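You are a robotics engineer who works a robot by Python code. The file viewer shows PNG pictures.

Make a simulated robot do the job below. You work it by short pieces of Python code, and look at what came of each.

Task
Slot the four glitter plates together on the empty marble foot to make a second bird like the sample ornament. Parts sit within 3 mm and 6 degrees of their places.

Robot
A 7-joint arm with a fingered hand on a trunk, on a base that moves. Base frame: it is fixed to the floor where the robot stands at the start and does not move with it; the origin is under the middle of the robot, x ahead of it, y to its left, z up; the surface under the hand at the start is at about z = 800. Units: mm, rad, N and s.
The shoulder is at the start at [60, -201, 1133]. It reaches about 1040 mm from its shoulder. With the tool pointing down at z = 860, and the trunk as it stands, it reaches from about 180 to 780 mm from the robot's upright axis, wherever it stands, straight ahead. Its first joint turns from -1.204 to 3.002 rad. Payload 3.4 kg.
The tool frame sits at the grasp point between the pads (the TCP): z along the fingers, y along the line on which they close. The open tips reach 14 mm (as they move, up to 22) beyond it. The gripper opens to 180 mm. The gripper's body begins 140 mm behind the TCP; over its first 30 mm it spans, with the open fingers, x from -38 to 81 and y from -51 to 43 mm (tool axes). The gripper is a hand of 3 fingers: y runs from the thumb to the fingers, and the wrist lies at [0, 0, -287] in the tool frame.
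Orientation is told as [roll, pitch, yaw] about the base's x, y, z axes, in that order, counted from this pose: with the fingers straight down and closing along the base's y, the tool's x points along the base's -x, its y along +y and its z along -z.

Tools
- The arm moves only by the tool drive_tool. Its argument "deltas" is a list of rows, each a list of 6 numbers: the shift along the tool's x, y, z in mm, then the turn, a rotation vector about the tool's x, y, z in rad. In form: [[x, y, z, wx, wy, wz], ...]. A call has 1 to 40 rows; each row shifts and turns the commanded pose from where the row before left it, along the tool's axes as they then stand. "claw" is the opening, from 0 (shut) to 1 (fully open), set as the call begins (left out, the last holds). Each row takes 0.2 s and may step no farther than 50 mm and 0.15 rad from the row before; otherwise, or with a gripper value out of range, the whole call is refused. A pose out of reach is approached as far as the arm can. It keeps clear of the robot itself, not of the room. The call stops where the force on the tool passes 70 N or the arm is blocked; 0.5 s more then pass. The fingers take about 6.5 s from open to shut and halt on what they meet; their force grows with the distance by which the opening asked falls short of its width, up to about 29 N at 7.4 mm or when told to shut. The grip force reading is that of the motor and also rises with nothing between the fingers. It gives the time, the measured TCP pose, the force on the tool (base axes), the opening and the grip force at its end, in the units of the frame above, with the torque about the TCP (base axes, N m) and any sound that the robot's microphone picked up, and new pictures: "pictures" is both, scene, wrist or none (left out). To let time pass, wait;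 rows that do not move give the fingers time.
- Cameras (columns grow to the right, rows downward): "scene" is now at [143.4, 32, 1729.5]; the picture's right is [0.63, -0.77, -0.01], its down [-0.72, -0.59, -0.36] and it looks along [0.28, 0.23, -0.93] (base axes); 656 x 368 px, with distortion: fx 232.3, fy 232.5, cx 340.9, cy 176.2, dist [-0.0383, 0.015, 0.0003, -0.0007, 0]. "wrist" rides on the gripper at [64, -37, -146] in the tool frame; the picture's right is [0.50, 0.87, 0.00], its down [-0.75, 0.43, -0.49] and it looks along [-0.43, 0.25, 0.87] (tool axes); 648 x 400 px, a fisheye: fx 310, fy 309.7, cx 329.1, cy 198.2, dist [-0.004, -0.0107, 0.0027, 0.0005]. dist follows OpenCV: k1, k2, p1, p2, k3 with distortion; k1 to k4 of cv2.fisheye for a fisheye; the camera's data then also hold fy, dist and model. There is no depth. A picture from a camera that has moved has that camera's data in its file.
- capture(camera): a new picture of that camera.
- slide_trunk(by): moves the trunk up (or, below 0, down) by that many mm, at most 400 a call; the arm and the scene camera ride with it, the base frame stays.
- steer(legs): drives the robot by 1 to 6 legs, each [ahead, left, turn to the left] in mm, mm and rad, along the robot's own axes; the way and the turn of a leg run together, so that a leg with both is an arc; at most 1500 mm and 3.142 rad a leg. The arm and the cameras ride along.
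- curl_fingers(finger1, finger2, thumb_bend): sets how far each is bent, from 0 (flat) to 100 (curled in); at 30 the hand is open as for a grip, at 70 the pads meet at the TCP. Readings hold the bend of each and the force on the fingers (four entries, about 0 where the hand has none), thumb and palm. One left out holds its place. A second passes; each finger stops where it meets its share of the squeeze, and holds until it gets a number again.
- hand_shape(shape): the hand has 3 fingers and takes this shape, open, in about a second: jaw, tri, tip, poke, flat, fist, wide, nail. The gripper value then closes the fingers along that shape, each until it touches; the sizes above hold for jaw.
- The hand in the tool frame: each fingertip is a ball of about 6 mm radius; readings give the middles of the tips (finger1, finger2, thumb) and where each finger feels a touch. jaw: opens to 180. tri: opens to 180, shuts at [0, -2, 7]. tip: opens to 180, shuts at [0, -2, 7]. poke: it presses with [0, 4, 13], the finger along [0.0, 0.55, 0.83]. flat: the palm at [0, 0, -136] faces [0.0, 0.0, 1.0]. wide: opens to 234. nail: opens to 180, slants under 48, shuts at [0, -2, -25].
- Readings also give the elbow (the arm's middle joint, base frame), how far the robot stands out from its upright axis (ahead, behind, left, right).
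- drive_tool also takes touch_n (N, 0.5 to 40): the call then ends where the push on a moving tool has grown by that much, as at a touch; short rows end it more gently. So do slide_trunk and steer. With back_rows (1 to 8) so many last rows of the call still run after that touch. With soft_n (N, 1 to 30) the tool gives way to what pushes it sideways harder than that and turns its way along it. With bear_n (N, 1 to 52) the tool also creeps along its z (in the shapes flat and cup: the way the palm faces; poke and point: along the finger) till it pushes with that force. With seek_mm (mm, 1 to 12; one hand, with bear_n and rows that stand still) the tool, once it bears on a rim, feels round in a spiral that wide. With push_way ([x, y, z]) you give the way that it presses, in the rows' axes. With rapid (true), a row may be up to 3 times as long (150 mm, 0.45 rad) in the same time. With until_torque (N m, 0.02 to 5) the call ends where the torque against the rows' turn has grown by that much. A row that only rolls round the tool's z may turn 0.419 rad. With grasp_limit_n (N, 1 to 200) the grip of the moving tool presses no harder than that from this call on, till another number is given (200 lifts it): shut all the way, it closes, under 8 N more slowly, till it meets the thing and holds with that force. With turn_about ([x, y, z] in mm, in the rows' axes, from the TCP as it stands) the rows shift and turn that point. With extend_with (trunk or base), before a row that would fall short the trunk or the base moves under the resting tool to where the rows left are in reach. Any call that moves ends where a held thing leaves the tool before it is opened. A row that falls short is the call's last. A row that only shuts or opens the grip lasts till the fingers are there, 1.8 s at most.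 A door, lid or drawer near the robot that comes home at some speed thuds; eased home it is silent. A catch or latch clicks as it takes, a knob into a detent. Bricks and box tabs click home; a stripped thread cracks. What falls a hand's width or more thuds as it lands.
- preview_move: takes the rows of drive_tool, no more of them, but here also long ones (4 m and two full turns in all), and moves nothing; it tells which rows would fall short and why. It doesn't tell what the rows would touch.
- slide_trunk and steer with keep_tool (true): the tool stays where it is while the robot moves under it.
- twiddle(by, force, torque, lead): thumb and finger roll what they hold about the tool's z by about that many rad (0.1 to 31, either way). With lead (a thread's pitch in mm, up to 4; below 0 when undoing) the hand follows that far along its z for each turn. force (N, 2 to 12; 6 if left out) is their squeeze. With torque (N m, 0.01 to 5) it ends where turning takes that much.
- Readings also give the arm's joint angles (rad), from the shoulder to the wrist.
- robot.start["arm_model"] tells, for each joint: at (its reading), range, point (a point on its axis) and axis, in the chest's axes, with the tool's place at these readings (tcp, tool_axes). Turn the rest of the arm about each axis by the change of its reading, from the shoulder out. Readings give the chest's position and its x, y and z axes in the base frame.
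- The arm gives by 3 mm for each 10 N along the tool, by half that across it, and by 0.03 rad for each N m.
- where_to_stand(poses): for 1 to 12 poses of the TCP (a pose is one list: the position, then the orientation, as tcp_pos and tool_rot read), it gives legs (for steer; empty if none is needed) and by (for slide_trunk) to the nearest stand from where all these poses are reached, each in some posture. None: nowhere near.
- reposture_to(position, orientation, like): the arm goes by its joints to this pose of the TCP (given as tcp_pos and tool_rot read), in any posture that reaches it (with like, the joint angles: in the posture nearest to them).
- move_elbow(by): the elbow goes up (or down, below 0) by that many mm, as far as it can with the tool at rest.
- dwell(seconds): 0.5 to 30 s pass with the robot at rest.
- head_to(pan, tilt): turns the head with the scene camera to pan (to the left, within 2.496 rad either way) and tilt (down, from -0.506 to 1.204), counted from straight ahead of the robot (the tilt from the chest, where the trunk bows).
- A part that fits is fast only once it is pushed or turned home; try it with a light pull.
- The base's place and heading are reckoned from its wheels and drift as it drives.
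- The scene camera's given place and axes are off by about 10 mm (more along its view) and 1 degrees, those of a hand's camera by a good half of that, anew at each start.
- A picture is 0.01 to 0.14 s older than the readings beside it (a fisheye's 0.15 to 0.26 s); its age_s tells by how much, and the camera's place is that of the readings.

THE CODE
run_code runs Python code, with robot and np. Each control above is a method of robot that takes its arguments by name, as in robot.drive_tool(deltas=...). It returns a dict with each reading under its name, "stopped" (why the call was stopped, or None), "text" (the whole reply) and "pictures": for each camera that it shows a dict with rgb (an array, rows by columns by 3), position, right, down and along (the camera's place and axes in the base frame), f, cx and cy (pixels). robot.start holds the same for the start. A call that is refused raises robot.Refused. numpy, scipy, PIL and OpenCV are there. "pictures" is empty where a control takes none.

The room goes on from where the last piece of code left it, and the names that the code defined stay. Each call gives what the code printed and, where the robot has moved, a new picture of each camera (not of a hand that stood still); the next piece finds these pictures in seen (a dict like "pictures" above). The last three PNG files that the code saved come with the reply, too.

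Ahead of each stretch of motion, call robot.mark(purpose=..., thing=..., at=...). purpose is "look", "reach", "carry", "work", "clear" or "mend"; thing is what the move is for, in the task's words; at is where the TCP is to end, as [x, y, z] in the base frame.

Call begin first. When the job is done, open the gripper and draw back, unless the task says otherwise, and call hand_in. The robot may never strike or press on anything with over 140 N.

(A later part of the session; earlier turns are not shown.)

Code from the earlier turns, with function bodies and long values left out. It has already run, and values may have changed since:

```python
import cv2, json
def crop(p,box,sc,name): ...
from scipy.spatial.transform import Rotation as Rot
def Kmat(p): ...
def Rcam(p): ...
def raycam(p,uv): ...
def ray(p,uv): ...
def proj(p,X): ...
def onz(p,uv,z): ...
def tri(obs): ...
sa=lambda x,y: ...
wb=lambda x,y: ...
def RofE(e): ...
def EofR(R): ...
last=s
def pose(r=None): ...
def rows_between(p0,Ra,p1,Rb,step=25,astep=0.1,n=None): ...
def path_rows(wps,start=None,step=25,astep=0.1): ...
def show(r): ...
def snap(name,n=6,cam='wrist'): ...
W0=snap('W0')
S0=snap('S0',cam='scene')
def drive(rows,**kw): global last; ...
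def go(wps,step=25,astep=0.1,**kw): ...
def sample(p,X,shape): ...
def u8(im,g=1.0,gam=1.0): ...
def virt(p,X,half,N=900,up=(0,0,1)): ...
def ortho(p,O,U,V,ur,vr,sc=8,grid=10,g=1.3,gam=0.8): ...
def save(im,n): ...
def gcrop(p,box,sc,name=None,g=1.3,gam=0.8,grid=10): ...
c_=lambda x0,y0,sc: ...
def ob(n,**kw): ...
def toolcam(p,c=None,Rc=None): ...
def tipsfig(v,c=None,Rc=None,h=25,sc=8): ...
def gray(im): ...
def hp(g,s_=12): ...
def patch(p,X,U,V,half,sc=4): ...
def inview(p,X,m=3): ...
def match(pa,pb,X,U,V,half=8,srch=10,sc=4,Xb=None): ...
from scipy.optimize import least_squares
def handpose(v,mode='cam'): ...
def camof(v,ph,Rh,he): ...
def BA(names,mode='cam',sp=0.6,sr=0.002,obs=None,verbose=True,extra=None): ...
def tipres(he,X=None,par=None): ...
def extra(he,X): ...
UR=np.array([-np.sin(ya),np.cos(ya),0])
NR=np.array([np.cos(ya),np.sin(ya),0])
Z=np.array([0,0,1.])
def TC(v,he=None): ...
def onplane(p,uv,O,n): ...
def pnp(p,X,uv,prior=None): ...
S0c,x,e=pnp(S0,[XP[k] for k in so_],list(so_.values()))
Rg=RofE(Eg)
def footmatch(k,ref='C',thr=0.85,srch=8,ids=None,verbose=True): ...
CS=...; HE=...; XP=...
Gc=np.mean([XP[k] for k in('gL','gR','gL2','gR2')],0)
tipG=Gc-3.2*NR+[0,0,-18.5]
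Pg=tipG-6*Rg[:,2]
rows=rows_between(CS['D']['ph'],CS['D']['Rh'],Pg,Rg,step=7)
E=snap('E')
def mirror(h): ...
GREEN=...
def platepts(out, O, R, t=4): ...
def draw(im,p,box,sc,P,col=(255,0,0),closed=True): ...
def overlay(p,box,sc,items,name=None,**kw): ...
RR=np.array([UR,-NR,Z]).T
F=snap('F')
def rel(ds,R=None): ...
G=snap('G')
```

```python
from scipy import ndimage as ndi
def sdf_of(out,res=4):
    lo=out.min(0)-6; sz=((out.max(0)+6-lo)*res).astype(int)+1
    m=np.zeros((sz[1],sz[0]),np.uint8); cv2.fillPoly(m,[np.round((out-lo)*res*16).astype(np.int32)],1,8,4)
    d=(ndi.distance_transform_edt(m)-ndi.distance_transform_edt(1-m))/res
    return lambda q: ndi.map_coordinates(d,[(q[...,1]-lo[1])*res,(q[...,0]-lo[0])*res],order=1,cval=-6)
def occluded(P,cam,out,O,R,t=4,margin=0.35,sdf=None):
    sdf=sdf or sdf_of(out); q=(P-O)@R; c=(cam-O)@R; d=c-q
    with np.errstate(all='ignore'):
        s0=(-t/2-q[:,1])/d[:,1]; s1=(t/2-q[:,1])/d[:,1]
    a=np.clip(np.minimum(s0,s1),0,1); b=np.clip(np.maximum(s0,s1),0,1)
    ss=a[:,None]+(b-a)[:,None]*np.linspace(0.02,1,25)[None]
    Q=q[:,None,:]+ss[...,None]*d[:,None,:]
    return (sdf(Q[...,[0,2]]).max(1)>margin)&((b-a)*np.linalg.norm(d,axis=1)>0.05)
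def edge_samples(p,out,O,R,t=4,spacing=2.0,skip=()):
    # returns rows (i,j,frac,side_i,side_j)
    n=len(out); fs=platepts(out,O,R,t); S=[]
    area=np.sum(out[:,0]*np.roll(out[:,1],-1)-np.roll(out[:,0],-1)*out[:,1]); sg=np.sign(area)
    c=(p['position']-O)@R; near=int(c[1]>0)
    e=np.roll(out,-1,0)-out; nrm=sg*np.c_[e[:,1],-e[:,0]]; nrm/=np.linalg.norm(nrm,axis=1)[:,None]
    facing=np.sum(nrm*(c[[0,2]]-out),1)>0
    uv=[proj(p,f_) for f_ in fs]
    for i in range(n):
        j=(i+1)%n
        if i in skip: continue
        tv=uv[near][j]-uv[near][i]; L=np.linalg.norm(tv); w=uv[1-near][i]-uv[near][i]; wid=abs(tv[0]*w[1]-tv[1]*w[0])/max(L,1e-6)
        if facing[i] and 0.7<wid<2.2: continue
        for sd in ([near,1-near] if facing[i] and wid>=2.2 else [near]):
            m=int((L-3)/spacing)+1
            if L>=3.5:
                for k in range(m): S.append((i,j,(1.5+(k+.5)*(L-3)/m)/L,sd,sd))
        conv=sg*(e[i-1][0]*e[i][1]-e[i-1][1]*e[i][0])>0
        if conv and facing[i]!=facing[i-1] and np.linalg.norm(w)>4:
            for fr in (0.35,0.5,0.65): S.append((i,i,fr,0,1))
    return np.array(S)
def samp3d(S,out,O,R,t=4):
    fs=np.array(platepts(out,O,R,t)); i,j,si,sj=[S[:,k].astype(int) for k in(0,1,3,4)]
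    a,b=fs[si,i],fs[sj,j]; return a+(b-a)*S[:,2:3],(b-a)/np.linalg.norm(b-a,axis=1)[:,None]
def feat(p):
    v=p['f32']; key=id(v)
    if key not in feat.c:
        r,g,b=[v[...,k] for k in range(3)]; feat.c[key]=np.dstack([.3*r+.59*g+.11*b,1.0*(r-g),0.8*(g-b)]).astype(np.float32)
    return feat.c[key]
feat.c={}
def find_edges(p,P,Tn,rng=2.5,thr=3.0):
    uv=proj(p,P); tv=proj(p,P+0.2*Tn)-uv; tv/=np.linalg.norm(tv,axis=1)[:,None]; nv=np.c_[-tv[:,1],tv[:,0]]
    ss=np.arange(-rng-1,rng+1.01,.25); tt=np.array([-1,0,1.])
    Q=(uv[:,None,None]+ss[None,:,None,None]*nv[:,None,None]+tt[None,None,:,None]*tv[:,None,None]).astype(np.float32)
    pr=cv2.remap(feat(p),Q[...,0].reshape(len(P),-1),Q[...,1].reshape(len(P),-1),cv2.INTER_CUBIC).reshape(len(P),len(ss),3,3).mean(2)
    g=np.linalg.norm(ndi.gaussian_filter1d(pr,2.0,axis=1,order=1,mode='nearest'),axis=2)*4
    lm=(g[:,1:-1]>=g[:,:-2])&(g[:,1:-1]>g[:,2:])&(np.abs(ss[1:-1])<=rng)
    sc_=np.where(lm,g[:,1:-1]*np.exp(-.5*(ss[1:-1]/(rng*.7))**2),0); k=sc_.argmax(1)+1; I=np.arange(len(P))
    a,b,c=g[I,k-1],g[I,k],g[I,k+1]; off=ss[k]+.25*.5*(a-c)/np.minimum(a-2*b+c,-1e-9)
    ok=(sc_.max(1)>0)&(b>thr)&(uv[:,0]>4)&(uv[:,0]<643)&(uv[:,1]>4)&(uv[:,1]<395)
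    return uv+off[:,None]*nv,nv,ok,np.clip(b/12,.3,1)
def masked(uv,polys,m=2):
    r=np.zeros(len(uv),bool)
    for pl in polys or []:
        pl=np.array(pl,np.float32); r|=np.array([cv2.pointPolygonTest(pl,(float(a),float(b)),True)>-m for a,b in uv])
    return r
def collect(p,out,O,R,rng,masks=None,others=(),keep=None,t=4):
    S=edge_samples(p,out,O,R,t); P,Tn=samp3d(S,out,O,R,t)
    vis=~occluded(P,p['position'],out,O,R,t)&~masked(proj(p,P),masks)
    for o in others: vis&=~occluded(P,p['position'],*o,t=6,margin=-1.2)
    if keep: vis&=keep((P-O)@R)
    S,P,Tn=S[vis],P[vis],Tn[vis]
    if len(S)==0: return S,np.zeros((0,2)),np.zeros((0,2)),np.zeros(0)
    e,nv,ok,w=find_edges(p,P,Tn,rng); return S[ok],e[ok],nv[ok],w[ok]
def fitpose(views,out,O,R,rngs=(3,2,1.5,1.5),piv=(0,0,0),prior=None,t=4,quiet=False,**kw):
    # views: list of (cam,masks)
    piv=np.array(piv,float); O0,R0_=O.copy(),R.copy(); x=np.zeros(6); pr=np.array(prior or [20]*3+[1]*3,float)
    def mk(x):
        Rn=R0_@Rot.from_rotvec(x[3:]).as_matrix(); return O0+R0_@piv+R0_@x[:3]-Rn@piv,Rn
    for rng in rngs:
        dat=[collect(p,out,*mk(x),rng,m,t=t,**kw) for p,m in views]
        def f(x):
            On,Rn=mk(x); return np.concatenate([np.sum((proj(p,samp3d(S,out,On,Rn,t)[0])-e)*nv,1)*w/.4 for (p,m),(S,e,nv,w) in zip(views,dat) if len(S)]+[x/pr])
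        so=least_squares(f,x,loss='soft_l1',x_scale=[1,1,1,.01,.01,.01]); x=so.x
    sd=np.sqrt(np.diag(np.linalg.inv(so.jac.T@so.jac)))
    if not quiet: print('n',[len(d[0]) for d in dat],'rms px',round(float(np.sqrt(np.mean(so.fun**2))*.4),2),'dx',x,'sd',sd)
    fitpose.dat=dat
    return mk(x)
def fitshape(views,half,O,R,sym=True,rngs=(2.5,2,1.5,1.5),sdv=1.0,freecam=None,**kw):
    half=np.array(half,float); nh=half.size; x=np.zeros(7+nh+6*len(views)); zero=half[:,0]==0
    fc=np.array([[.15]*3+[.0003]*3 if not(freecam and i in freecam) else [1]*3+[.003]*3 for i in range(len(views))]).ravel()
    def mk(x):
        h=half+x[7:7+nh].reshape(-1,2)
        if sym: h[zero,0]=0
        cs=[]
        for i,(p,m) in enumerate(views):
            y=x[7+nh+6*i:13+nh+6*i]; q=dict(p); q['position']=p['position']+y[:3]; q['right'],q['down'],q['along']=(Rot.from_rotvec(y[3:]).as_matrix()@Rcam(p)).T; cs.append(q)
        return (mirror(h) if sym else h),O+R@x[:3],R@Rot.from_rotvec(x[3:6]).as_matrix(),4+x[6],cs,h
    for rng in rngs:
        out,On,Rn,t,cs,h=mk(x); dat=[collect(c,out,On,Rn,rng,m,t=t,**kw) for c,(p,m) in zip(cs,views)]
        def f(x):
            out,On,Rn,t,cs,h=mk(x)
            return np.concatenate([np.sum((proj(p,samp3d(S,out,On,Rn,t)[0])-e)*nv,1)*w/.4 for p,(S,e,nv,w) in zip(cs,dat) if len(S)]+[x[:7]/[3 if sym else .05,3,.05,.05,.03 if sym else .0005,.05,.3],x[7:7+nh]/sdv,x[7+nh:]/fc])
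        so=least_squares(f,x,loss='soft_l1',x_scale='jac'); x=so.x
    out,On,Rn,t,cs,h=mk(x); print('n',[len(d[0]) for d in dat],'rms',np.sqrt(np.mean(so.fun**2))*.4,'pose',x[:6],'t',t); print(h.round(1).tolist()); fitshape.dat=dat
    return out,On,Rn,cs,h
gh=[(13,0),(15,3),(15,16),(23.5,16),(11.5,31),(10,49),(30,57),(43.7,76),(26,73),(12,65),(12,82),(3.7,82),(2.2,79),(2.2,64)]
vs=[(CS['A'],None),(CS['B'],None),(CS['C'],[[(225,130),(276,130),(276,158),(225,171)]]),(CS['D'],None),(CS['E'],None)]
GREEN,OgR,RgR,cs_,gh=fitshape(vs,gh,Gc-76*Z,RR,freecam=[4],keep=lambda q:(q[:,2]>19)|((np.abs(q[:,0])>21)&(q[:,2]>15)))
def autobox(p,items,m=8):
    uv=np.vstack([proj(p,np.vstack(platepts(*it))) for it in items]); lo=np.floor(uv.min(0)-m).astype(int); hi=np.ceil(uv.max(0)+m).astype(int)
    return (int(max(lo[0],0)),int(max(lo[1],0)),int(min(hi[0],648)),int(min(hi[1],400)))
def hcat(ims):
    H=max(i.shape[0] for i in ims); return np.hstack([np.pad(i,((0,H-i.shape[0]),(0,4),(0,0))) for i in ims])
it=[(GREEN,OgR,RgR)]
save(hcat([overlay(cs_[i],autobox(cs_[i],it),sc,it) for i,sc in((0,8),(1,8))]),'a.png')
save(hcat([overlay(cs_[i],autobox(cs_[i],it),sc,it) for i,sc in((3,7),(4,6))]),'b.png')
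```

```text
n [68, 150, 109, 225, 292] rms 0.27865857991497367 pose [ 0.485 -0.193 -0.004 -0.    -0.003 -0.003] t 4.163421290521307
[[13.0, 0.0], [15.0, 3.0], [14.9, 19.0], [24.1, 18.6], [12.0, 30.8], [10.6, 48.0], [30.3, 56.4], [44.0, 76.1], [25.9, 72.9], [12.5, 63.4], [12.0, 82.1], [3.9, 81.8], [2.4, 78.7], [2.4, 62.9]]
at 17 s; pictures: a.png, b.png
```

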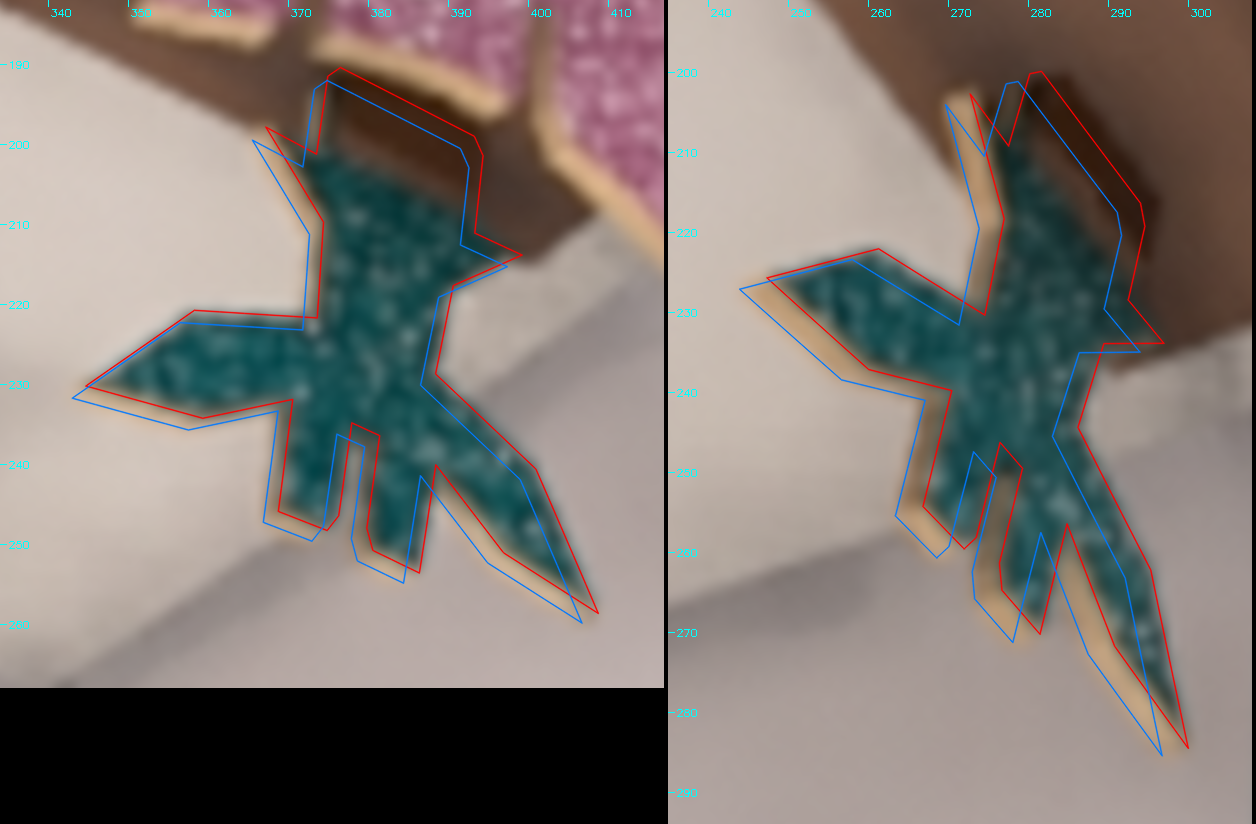

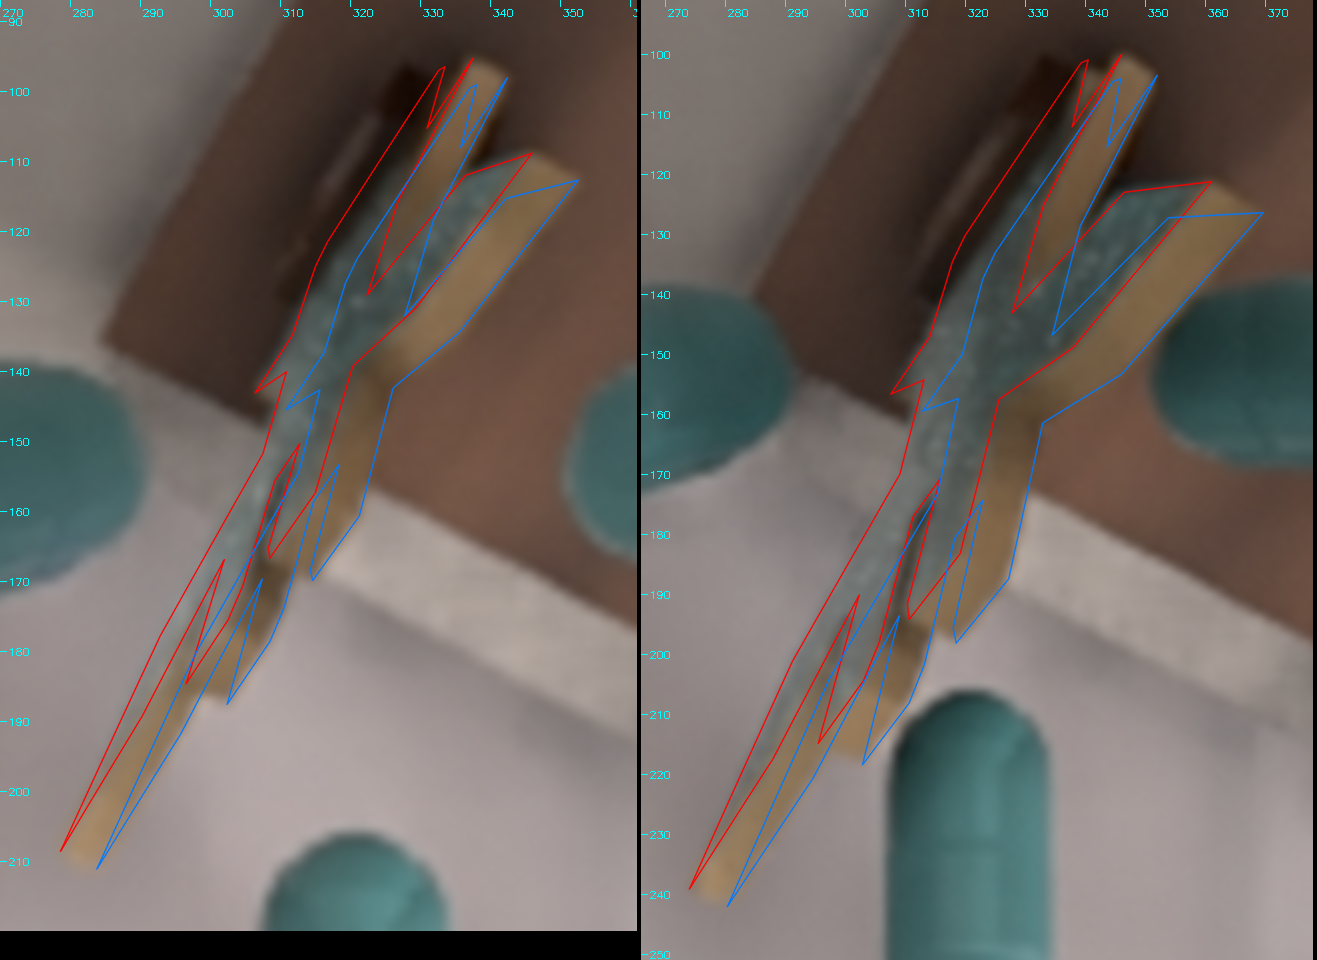

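```python
def posefrompts(p,O,R,pts,piv=(0,0,57)):
    L=np.array([a for a,b in pts],float); uv=np.array([b for a,b in pts],float); piv=np.array(piv,float)
    def mk(x):
        Rn=R@Rot.from_rotvec(x[3:]).as_matrix(); return O+R@piv+x[:3]-Rn@piv,Rn
    def f(x):
        On,Rn=mk(x); return (proj(p,On+L@Rn.T)-uv).ravel()
    so=least_squares(f,np.zeros(6),x_scale=[1,1,1,.01,.01,.01]); print('pts res',np.abs(so.fun).max().round(2)); return mk(so.x)
g_=c_(260,80,7)
# plate frame: u=+left(y), n=toward the fingers (-x), z up
pts=[((-44,-2,76.1),g_(205,143)),((-44,2,76.1),g_(275,136)),((-24.1,-2,18.6),g_(393,78)),((-24.1,2,18.6),g_(446,76)),((-12,-2,82),g_(306,678)),((-12,2,82),g_(378,676)),((-3.9,-2,82),g_(335,784)),((-3.9,2,82),g_(400,782)),((3.9,-2,82),g_(365,880)),((3.9,2,82),g_(428,878)),((12,-2,82),g_(386,968)),((12,2,82),g_(447,968)),((-25.9,-2,72.9),g_(282,405))]
O0=(OgR-CS['F']['ph'])@CS['F']['Rh']; R00=CS['F']['Rh'].T@RgR
TG=TC(G)
O1,R1=posefrompts(TG,O0,R00,pts); print(O0,O1,Rot.from_matrix(R00.T@R1).as_rotvec(),O1+R1@[0,0,57])
MG=[[g_(0,620),g_(140,585),g_(280,535),g_(325,545),g_(295,680),g_(315,770),g_(0,850)],[g_(440,500),g_(480,462),g_(700,435),g_(980,400),g_(980,720),g_(640,680),g_(630,1260),g_(415,1260),g_(432,985),g_(455,975),g_(432,860),g_(445,640)]]
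O2,R2=fitpose([(TG,MG)],GREEN,O1,R1,piv=(0,0,57),keep=lambda q:q[:,2]>17)
print(O2,Rot.from_matrix(R00.T@R2).as_rotvec(),O2+R2@[0,0,57]); print(R2)
print('tips in plate frame',(np.array(last['fingertips'])-O2)@R2)
overlay(TG,(275,80,365,240),8,[(GREEN,O2,R2)],'a.png')
```

```text
pts res 0.62
[17.687 -3.633 61.284] [19.061 -5.579 58.339] [-0.039 -0.027  0.69 ] [ 6.408 -3.809  2.79 ]
n [176] rms px 0.36 dx [-0.365  0.051  0.729 -0.003 -0.009  0.004] sd [0.291 0.12  0.482 0.001 0.004 0.002]
[18.732 -5.538 57.665] [-0.038 -0.036  0.694] [ 6.553 -3.976  2.004]
[[-0.753  0.623 -0.214]
 [ 0.633  0.774  0.027]
 [ 0.182 -0.115 -0.977]]
tips in plate frame [[ 0.447  4.456 51.342]
 [ 4.105  6.967 56.544]
 [ 4.478 -3.98  54.211]]
at 17 s; pictures: a.png
```

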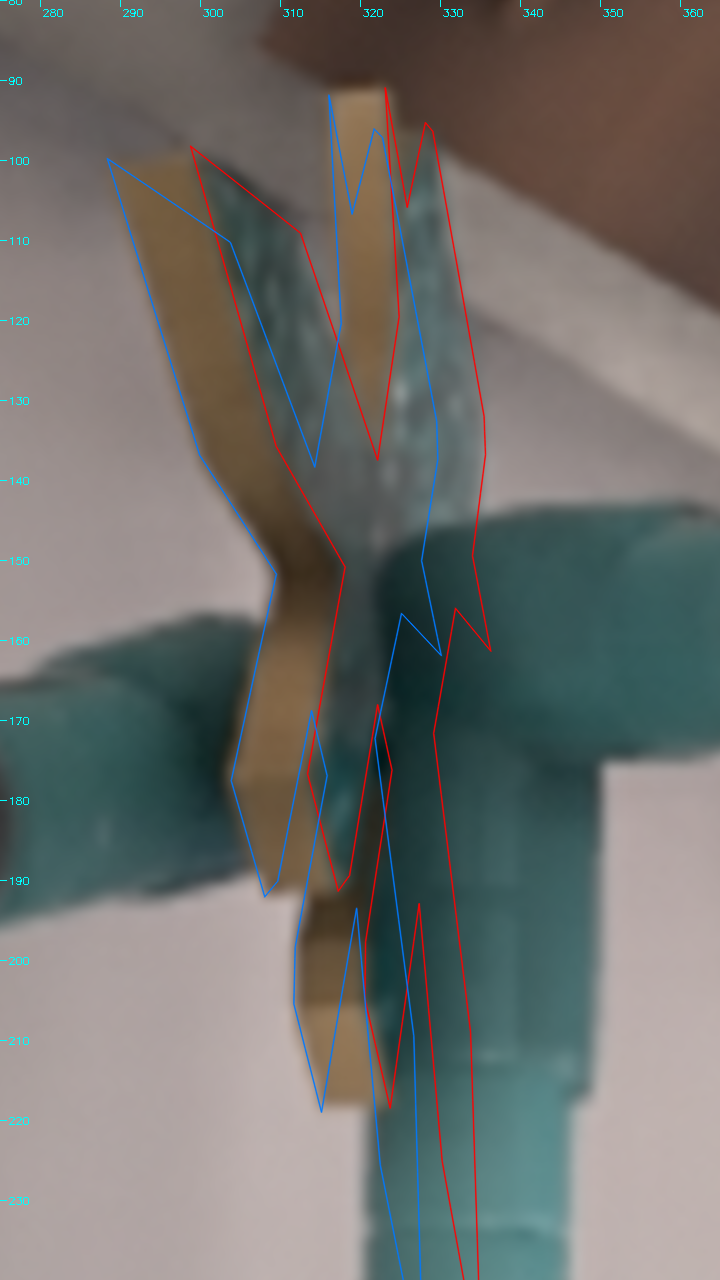

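```python
from scipy.interpolate import make_interp_spline, BSpline
def smooth_rows(pts,Rb,start=None,step=28,astep=0.11,rot_span=(0,1)):
    p0,Ra=start or pose(); P=np.vstack([p0]+[np.array(q,float) for q in pts]); k=min(2,len(P)-1)
    kn=np.r_[[0]*k,np.linspace(0,1,len(P)-k+1),[1]*k]; cur=BSpline(kn,P,k)(np.linspace(0,1,400))
    L=np.r_[0,np.cumsum(np.linalg.norm(np.diff(cur,axis=0),axis=1))]; rv=Rot.from_matrix(Ra.T@Rb).as_rotvec()
    n=max(3,int(np.ceil(1.5*max(L[-1]/step,np.linalg.norm(rv)/astep/(rot_span[1]-rot_span[0]))))); n=min(n,40)
    t=np.linspace(0,1,n+1); e=3*t**2-2*t**3
    Q=np.array([np.interp(e*L[-1],L,cur[:,i]) for i in range(3)]).T; a=np.clip((e-rot_span[0])/(rot_span[1]-rot_span[0]),0,1)
    rows=[]
    for i in range(n):
        R=Ra@Rot.from_rotvec(rv*a[i]).as_matrix(); rows.append([float(v) for v in np.r_[R.T@(Q[i+1]-Q[i]),rv*(a[i+1]-a[i])]])
    smooth_rows.Q=Q; smooth_rows.R=[Ra@Rot.from_rotvec(rv*x).as_matrix() for x in a]
    return rows
def Rz(a): return Rot.from_euler('z',a).as_matrix()
def handfor(Ow,Rw,Oh,Rh_):
    R=Rw@Rh_.T; return Ow-R@Oh,R
SLOT=np.mean([XP[k] for k in('slotNR','slotFR','slotNL','slotFL')],0); SLOT[2]=823.0; fy=0.167; print(SLOT)
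Pt,Rt=handfor(SLOT+14*Z,Rz(fy+np.pi),O2,R2); print(Pt,EofR(Rt))
rows=smooth_rows([(530,125,985),Pt+[0,0,50],Pt],Rt,rot_span=(0,.9)); print(len(rows)); print(smooth_rows.Q.round())
pv=robot.preview_move(deltas=rows)['text']; print(pv)
if pv.startswith('every row'):
    robot.mark(purpose='carry',thing='green glitter plate (stem)',at=[float(v) for v in (Pt-30*Z).round()])
    drive(rows)
    H=snap('H'); CS['H']=camof(H,*handpose(H,'avg'),HE); print(CS['H']['ph'])
    gcrop(H,(220,10,430,230),5,'a.png',g=1.0,gam=1.0)
```

```text
[478.173  84.745 823.   ]
[471.061  84.331 897.466] [ 0.028 -0.215  2.617]
16
[[641. 216. 984.]
 [639. 215. 984.]
 [633. 209. 984.]
 [623. 201. 984.]
 [610. 190. 983.]
 [594. 178. 983.]
 [577. 164. 982.]
 [558. 149. 981.]
 [539. 134. 978.]
 [520. 119. 974.]
 [502. 105. 967.]
 [487.  95. 954.]
 [478.  89. 938.]
 [473.  86. 922.]
 [471.  85. 909.]
 [471.  84. 900.]
 [471.  84. 897.]]
every row is in reach
fingertips at the last pose, as now bent (base frame): [[478.0, 80.0, 888.0], [474.0, 78.0, 894.0], [472.0, 90.0, 891.0]]
stopped stopped in row 15: the held thing left the tool; the commanded pose is now the measured one; t 20.0; tcp_pos [471.8, 84.4, 902.3]; tool_rot [0.025, -0.213, 2.616]; force [0.0, 0.5, 0.4]; torque [-0.02, 0.04, -0.02]; grip_width 0.0; finger_force 26.2; finger forces [0.1, 0.0, 0.0, 0.0, 0.0, 0.0]; fingertips [[0.2, -14.0, 4.0], [16.7, 1.6, 1.2], [-0.2, 7.3, 4.3]]; joint angles [1.995, 0.283, -1.864, 1.545, -1.068, 1.374, 0.103]; elbow [423.5, -280.0, 1231.8]; chest position [44.2, -2.0, 1135.1]; 
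[471.452  82.972 902.57 ]
at 21 s; pictures: scene, wrist, a.png
```

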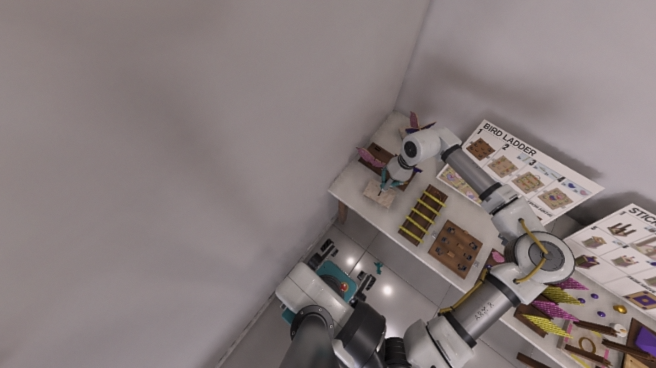

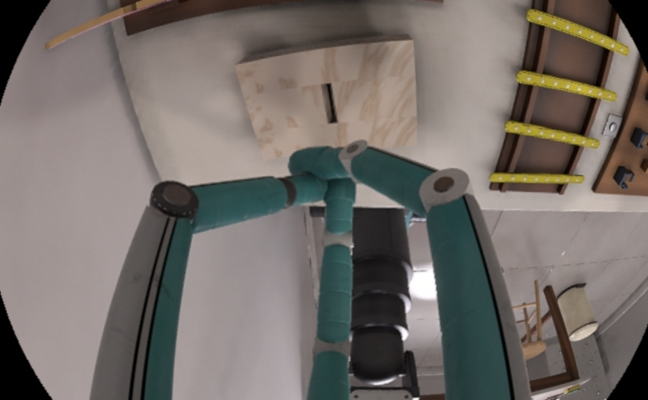

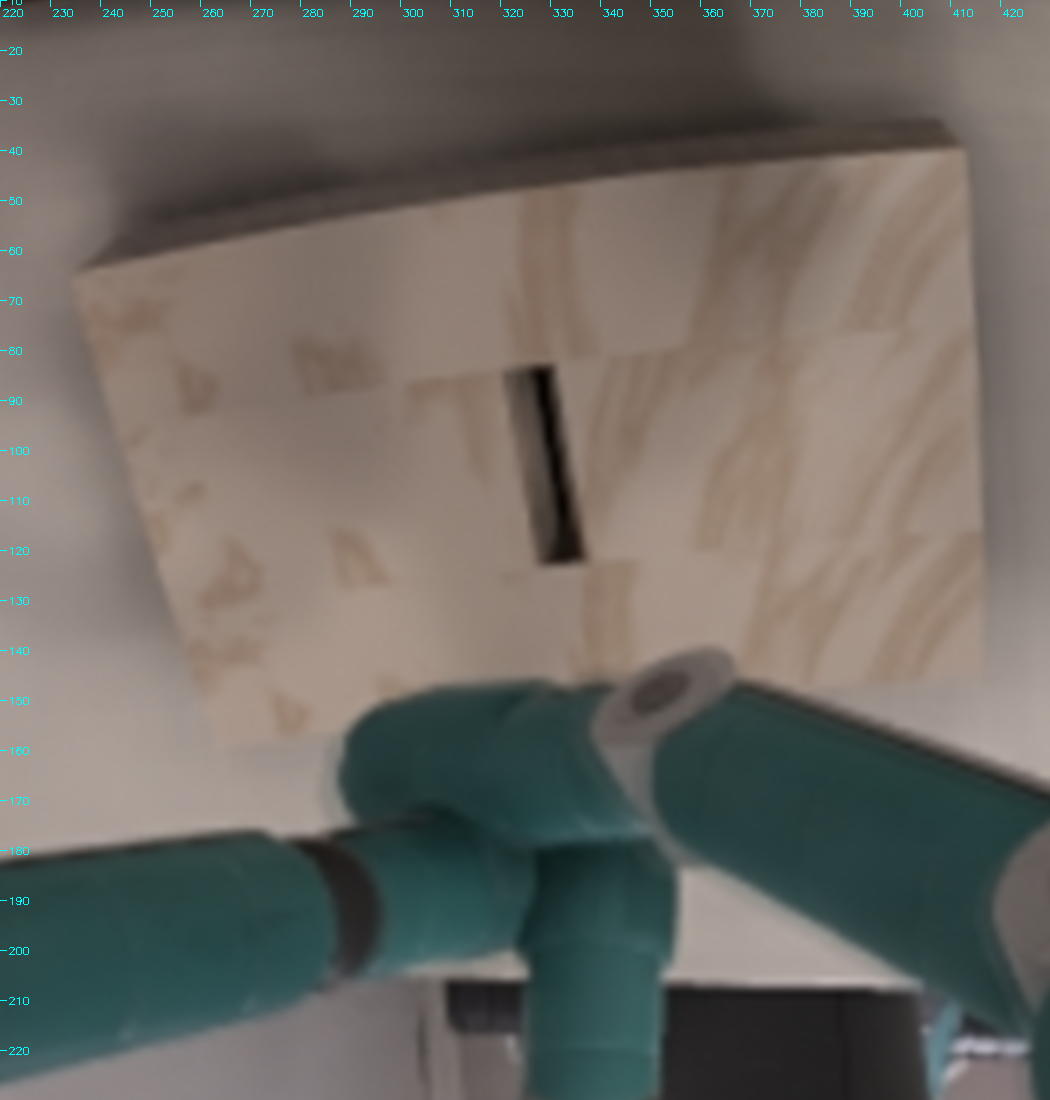

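```python
print(last['text'])
S1=snap('S1',cam='scene')
def fixscene(p):
    # carry over the scene camera's mount correction
    dR=Rcam(S0).T@Rcam(S0c); dp=Rcam(S0).T@(S0c['position']-S0['position'])
    q=dict(p); q['position']=p['position']+Rcam(p)@dp; q['right'],q['down'],q['along']=(Rcam(p)@dR).T; return q
gcrop(S1,(280,170,480,368),5,'a.png')
gcrop(S1,(359,247,399,287),20,'b.png')
print(onz(S1,[(379,267)],0),onz(fixscene(S1),[(379,267)],0))
gcrop(S1,(330,95,470,250),7,'c.png')
```

```text
t: 20.0
tcp_pos: [471.8, 84.4, 902.3]
tool_rot: [0.025, -0.213, 2.616]
force: [0.0, 0.5, 0.4]
torque: [-0.02, 0.04, -0.02]
grip_width: 0.0
finger_force: 26.2
shape: jaw
bend: [74.0, 76.0, 71.0]
finger forces: [0.1, 0.0, 0.0, 0.0, 0.0, 0.0]
fingertips: [[0.2, -14.0, 4.0], [16.7, 1.6, 1.2], [-0.2, 7.3, 4.3]]
joint angles: [1.995, 0.283, -1.864, 1.545, -1.068, 1.374, 0.103]
elbow: [423.5, -280.0, 1231.8]
joints allow a turn about the tool's z of: [3.316, -3.142]
trunk travel left (down, up): [-241.0, 301.0]
robot x, y, heading: [-1.9, 2.2, 0.002]
stands out: [643.0, 255.0, 235.0, 357.0]
chest position: [44.2, -2.0, 1135.1]
chest axes: [[0.9904, 0.0003, -0.1382], [0.0, 1.0, 0.0024], [0.1382, -0.0023, 0.9904]]
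head pan, tilt: [0.686, 1.201]
heard: thud
stopped in row 15: the held thing left the tool; the commanded pose is now the measured one
[[ 299.715 -170.907    0.   ]] [[ 321.645 -195.929    0.   ]]
at 23 s; pictures: a.png, b.png, c.png
```

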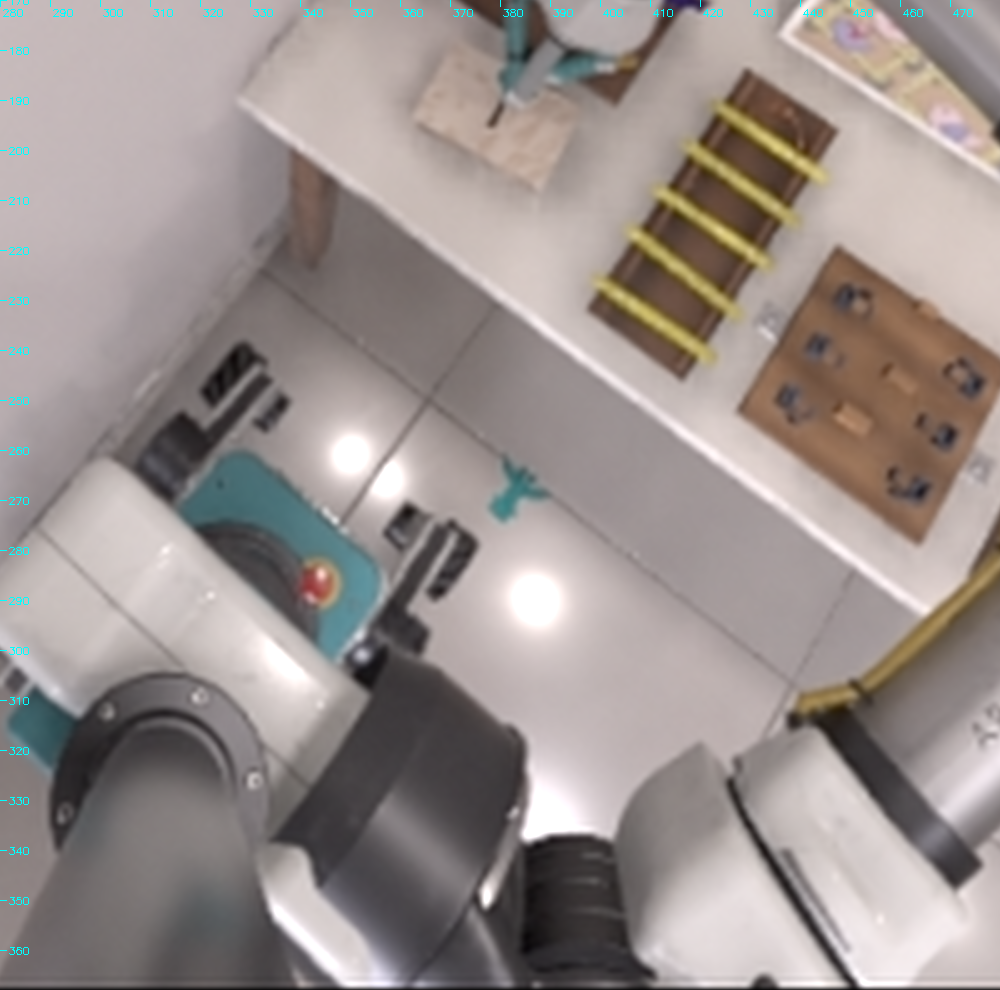

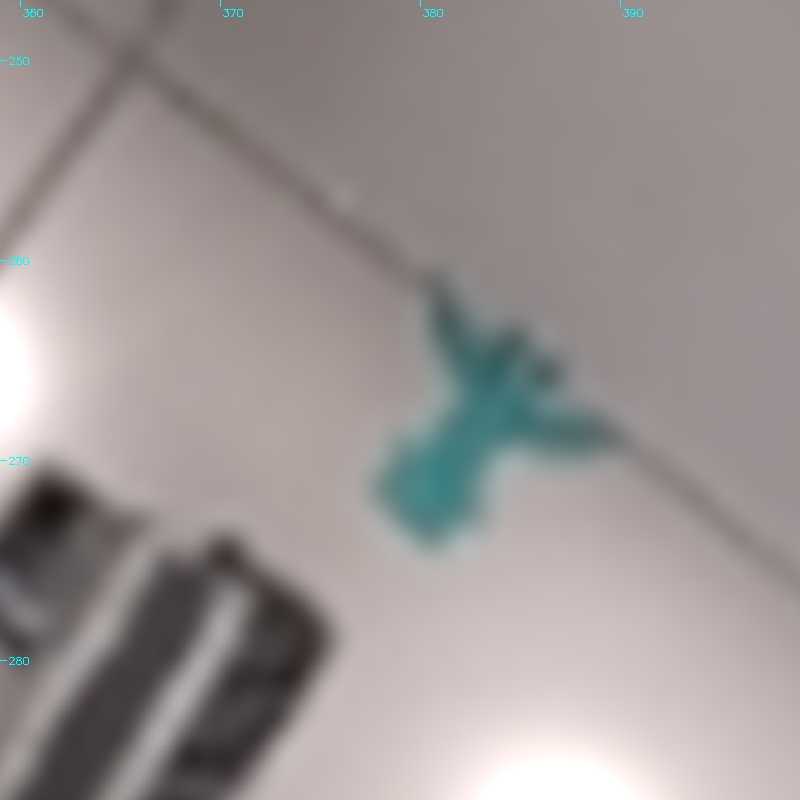

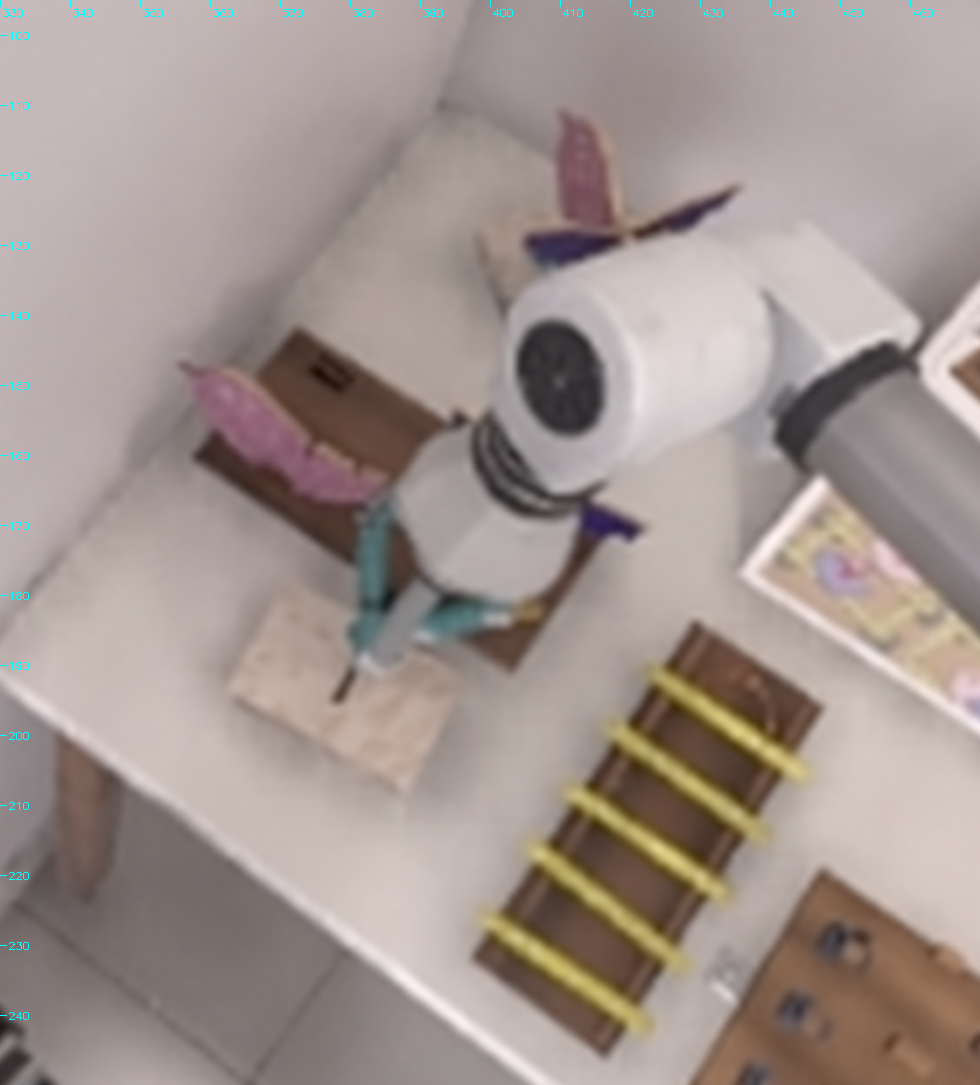

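```python
S1c=fixscene(S1); q_=c_(359,247,20)
for nm,uv in [('leafL',q_(432,270)),('leafR',q_(625,435)),('tab',q_(400,522)),('top',q_(538,345))]:
    print(nm,onz(S1,[uv],4),onz(S1c,[uv],4))
r_=c_(280,170,5)
print('wheel',onz(S1c,[r_(476,535),r_(440,600),r_(455,520)],60),'left',onz(S1c,[r_(240,343),r_(200,392)],60))
print('table edge',onz(S1c,[r_(240,105),r_(925,615)],802))
for P in ([330,-220,-15,0,0,0],[330,-220,-15,0,0,1.57],[330,-220,15,0,0,1.57],[330,-220,15,0,0.5,0],[330,-220,15,0,-0.5,0]):
    print(P,robot.where_to_stand(poses=[P])['text'])
im=ortho(S1c,(0,0,0),(0,1,0),(1,0,0),(400,-1200),(-700,700),sc=0.75,grid=100); save(im,'a.png')
```

```text
leafL [[ 341.058 -153.877    4.   ]] [[ 363.694 -178.3      4.   ]]
leafR [[ 339.333 -237.962    4.   ]] [[ 362.564 -264.246    4.   ]]
tab [[ 267.4   -193.783    4.   ]] [[ 288.794 -219.398    4.   ]]
top [[ 344.294 -197.281    4.   ]] [[ 367.326 -222.633    4.   ]]
wheel [[ 247.991 -205.914   60.   ]
 [ 153.221 -216.909   60.   ]
 [ 244.993 -172.421   60.   ]] left [[236.858 205.675  60.   ]
 [150.143 205.092  60.   ]]
table edge [[ 347.597  261.97   802.   ]
 [ 372.665 -398.013  802.   ]]
[330, -220, -15, 0, 0, 0] legs: []
by: -200.0
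[330, -220, -15, 0, 0, 1.57] legs: []
by: -200.0
[330, -220, 15, 0, 0, 1.57] legs: []
by: -200.0
[330, -220, 15, 0, 0.5, 0] legs: [[75.0, 0.0, 0.0]]
by: -200.0
[330, -220, 15, 0, -0.5, 0] legs: [[-75.0, 0.0, 0.0]]
by: -200.0
at 25 s; pictures: scene, wrist, a.png
```

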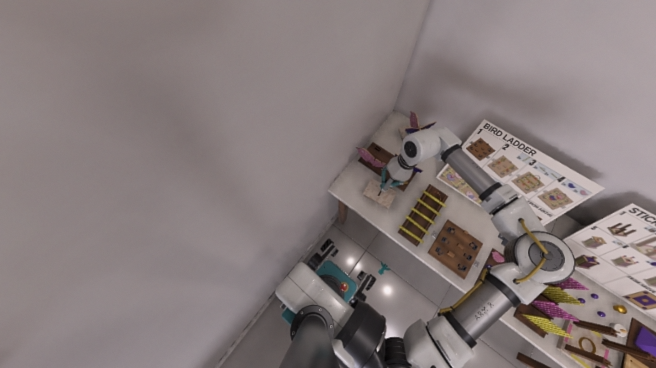

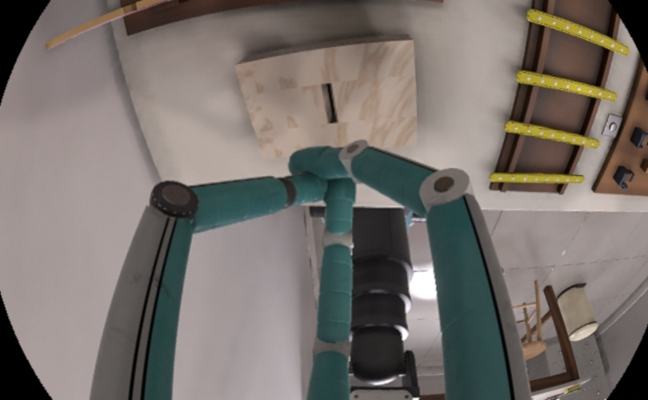

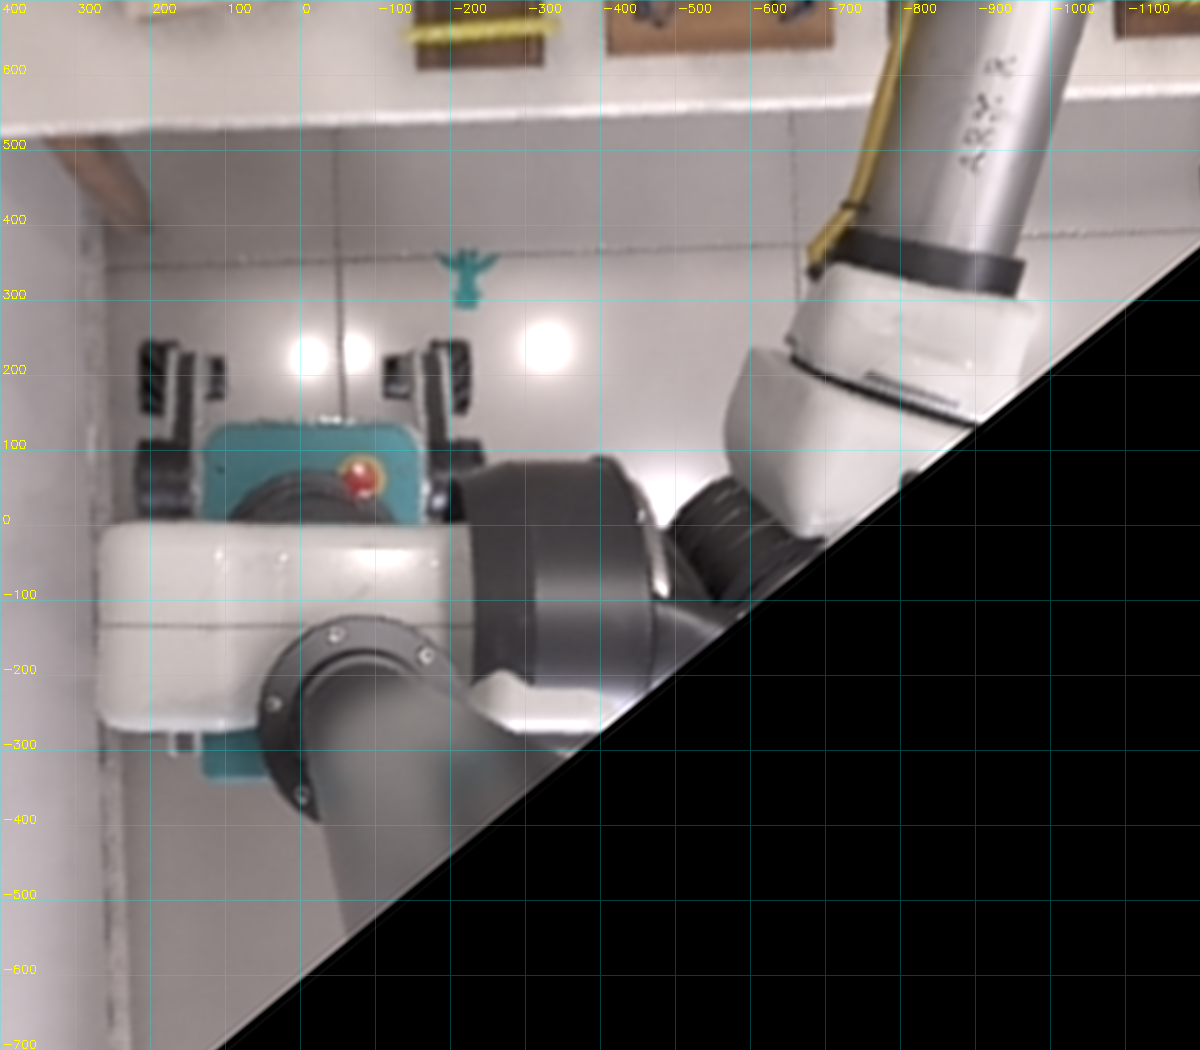

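```python
for dx in (100,130,160,200):
    print(dx,robot.where_to_stand(poses=[[345+dx,-180,-25,0,0,1.57],[345+dx,-180,100,0,0,1.57]])['text'].replace('\n',' '))
def centroid(o):
    x,y=o.T; c=x*np.roll(y,-1)-np.roll(x,-1)*y; return c.sum()/2,((x+np.roll(x,-1))*c).sum()/3/c.sum(),((y+np.roll(y,-1))*c).sum()/3/c.sum()
print(centroid(GREEN))
gcrop(W0,(20,0,440,230),3,'a.png',grid=20)
gcrop(H,(470,0,648,400),3,'b.png',grid=20)
gcrop(S1,(390,170,656,368),4,'c.png',grid=20)
```

```text
100 legs: [[75.0, 0.0, 0.0]] by: -200.0
130 legs: [[225.0, -75.0, 0.0]] by: -200.0
160 legs: [[225.0, -75.0, 0.0]] by: -200.0
200 legs: [[225.0, -75.0, 0.0]] by: -200.0
(np.float64(2951.57078098586), np.float64(-4.10852285900073e-16), np.float64(44.405741325701364))
at 28 s; pictures: scene, wrist, a.png, b.png, c.png
```

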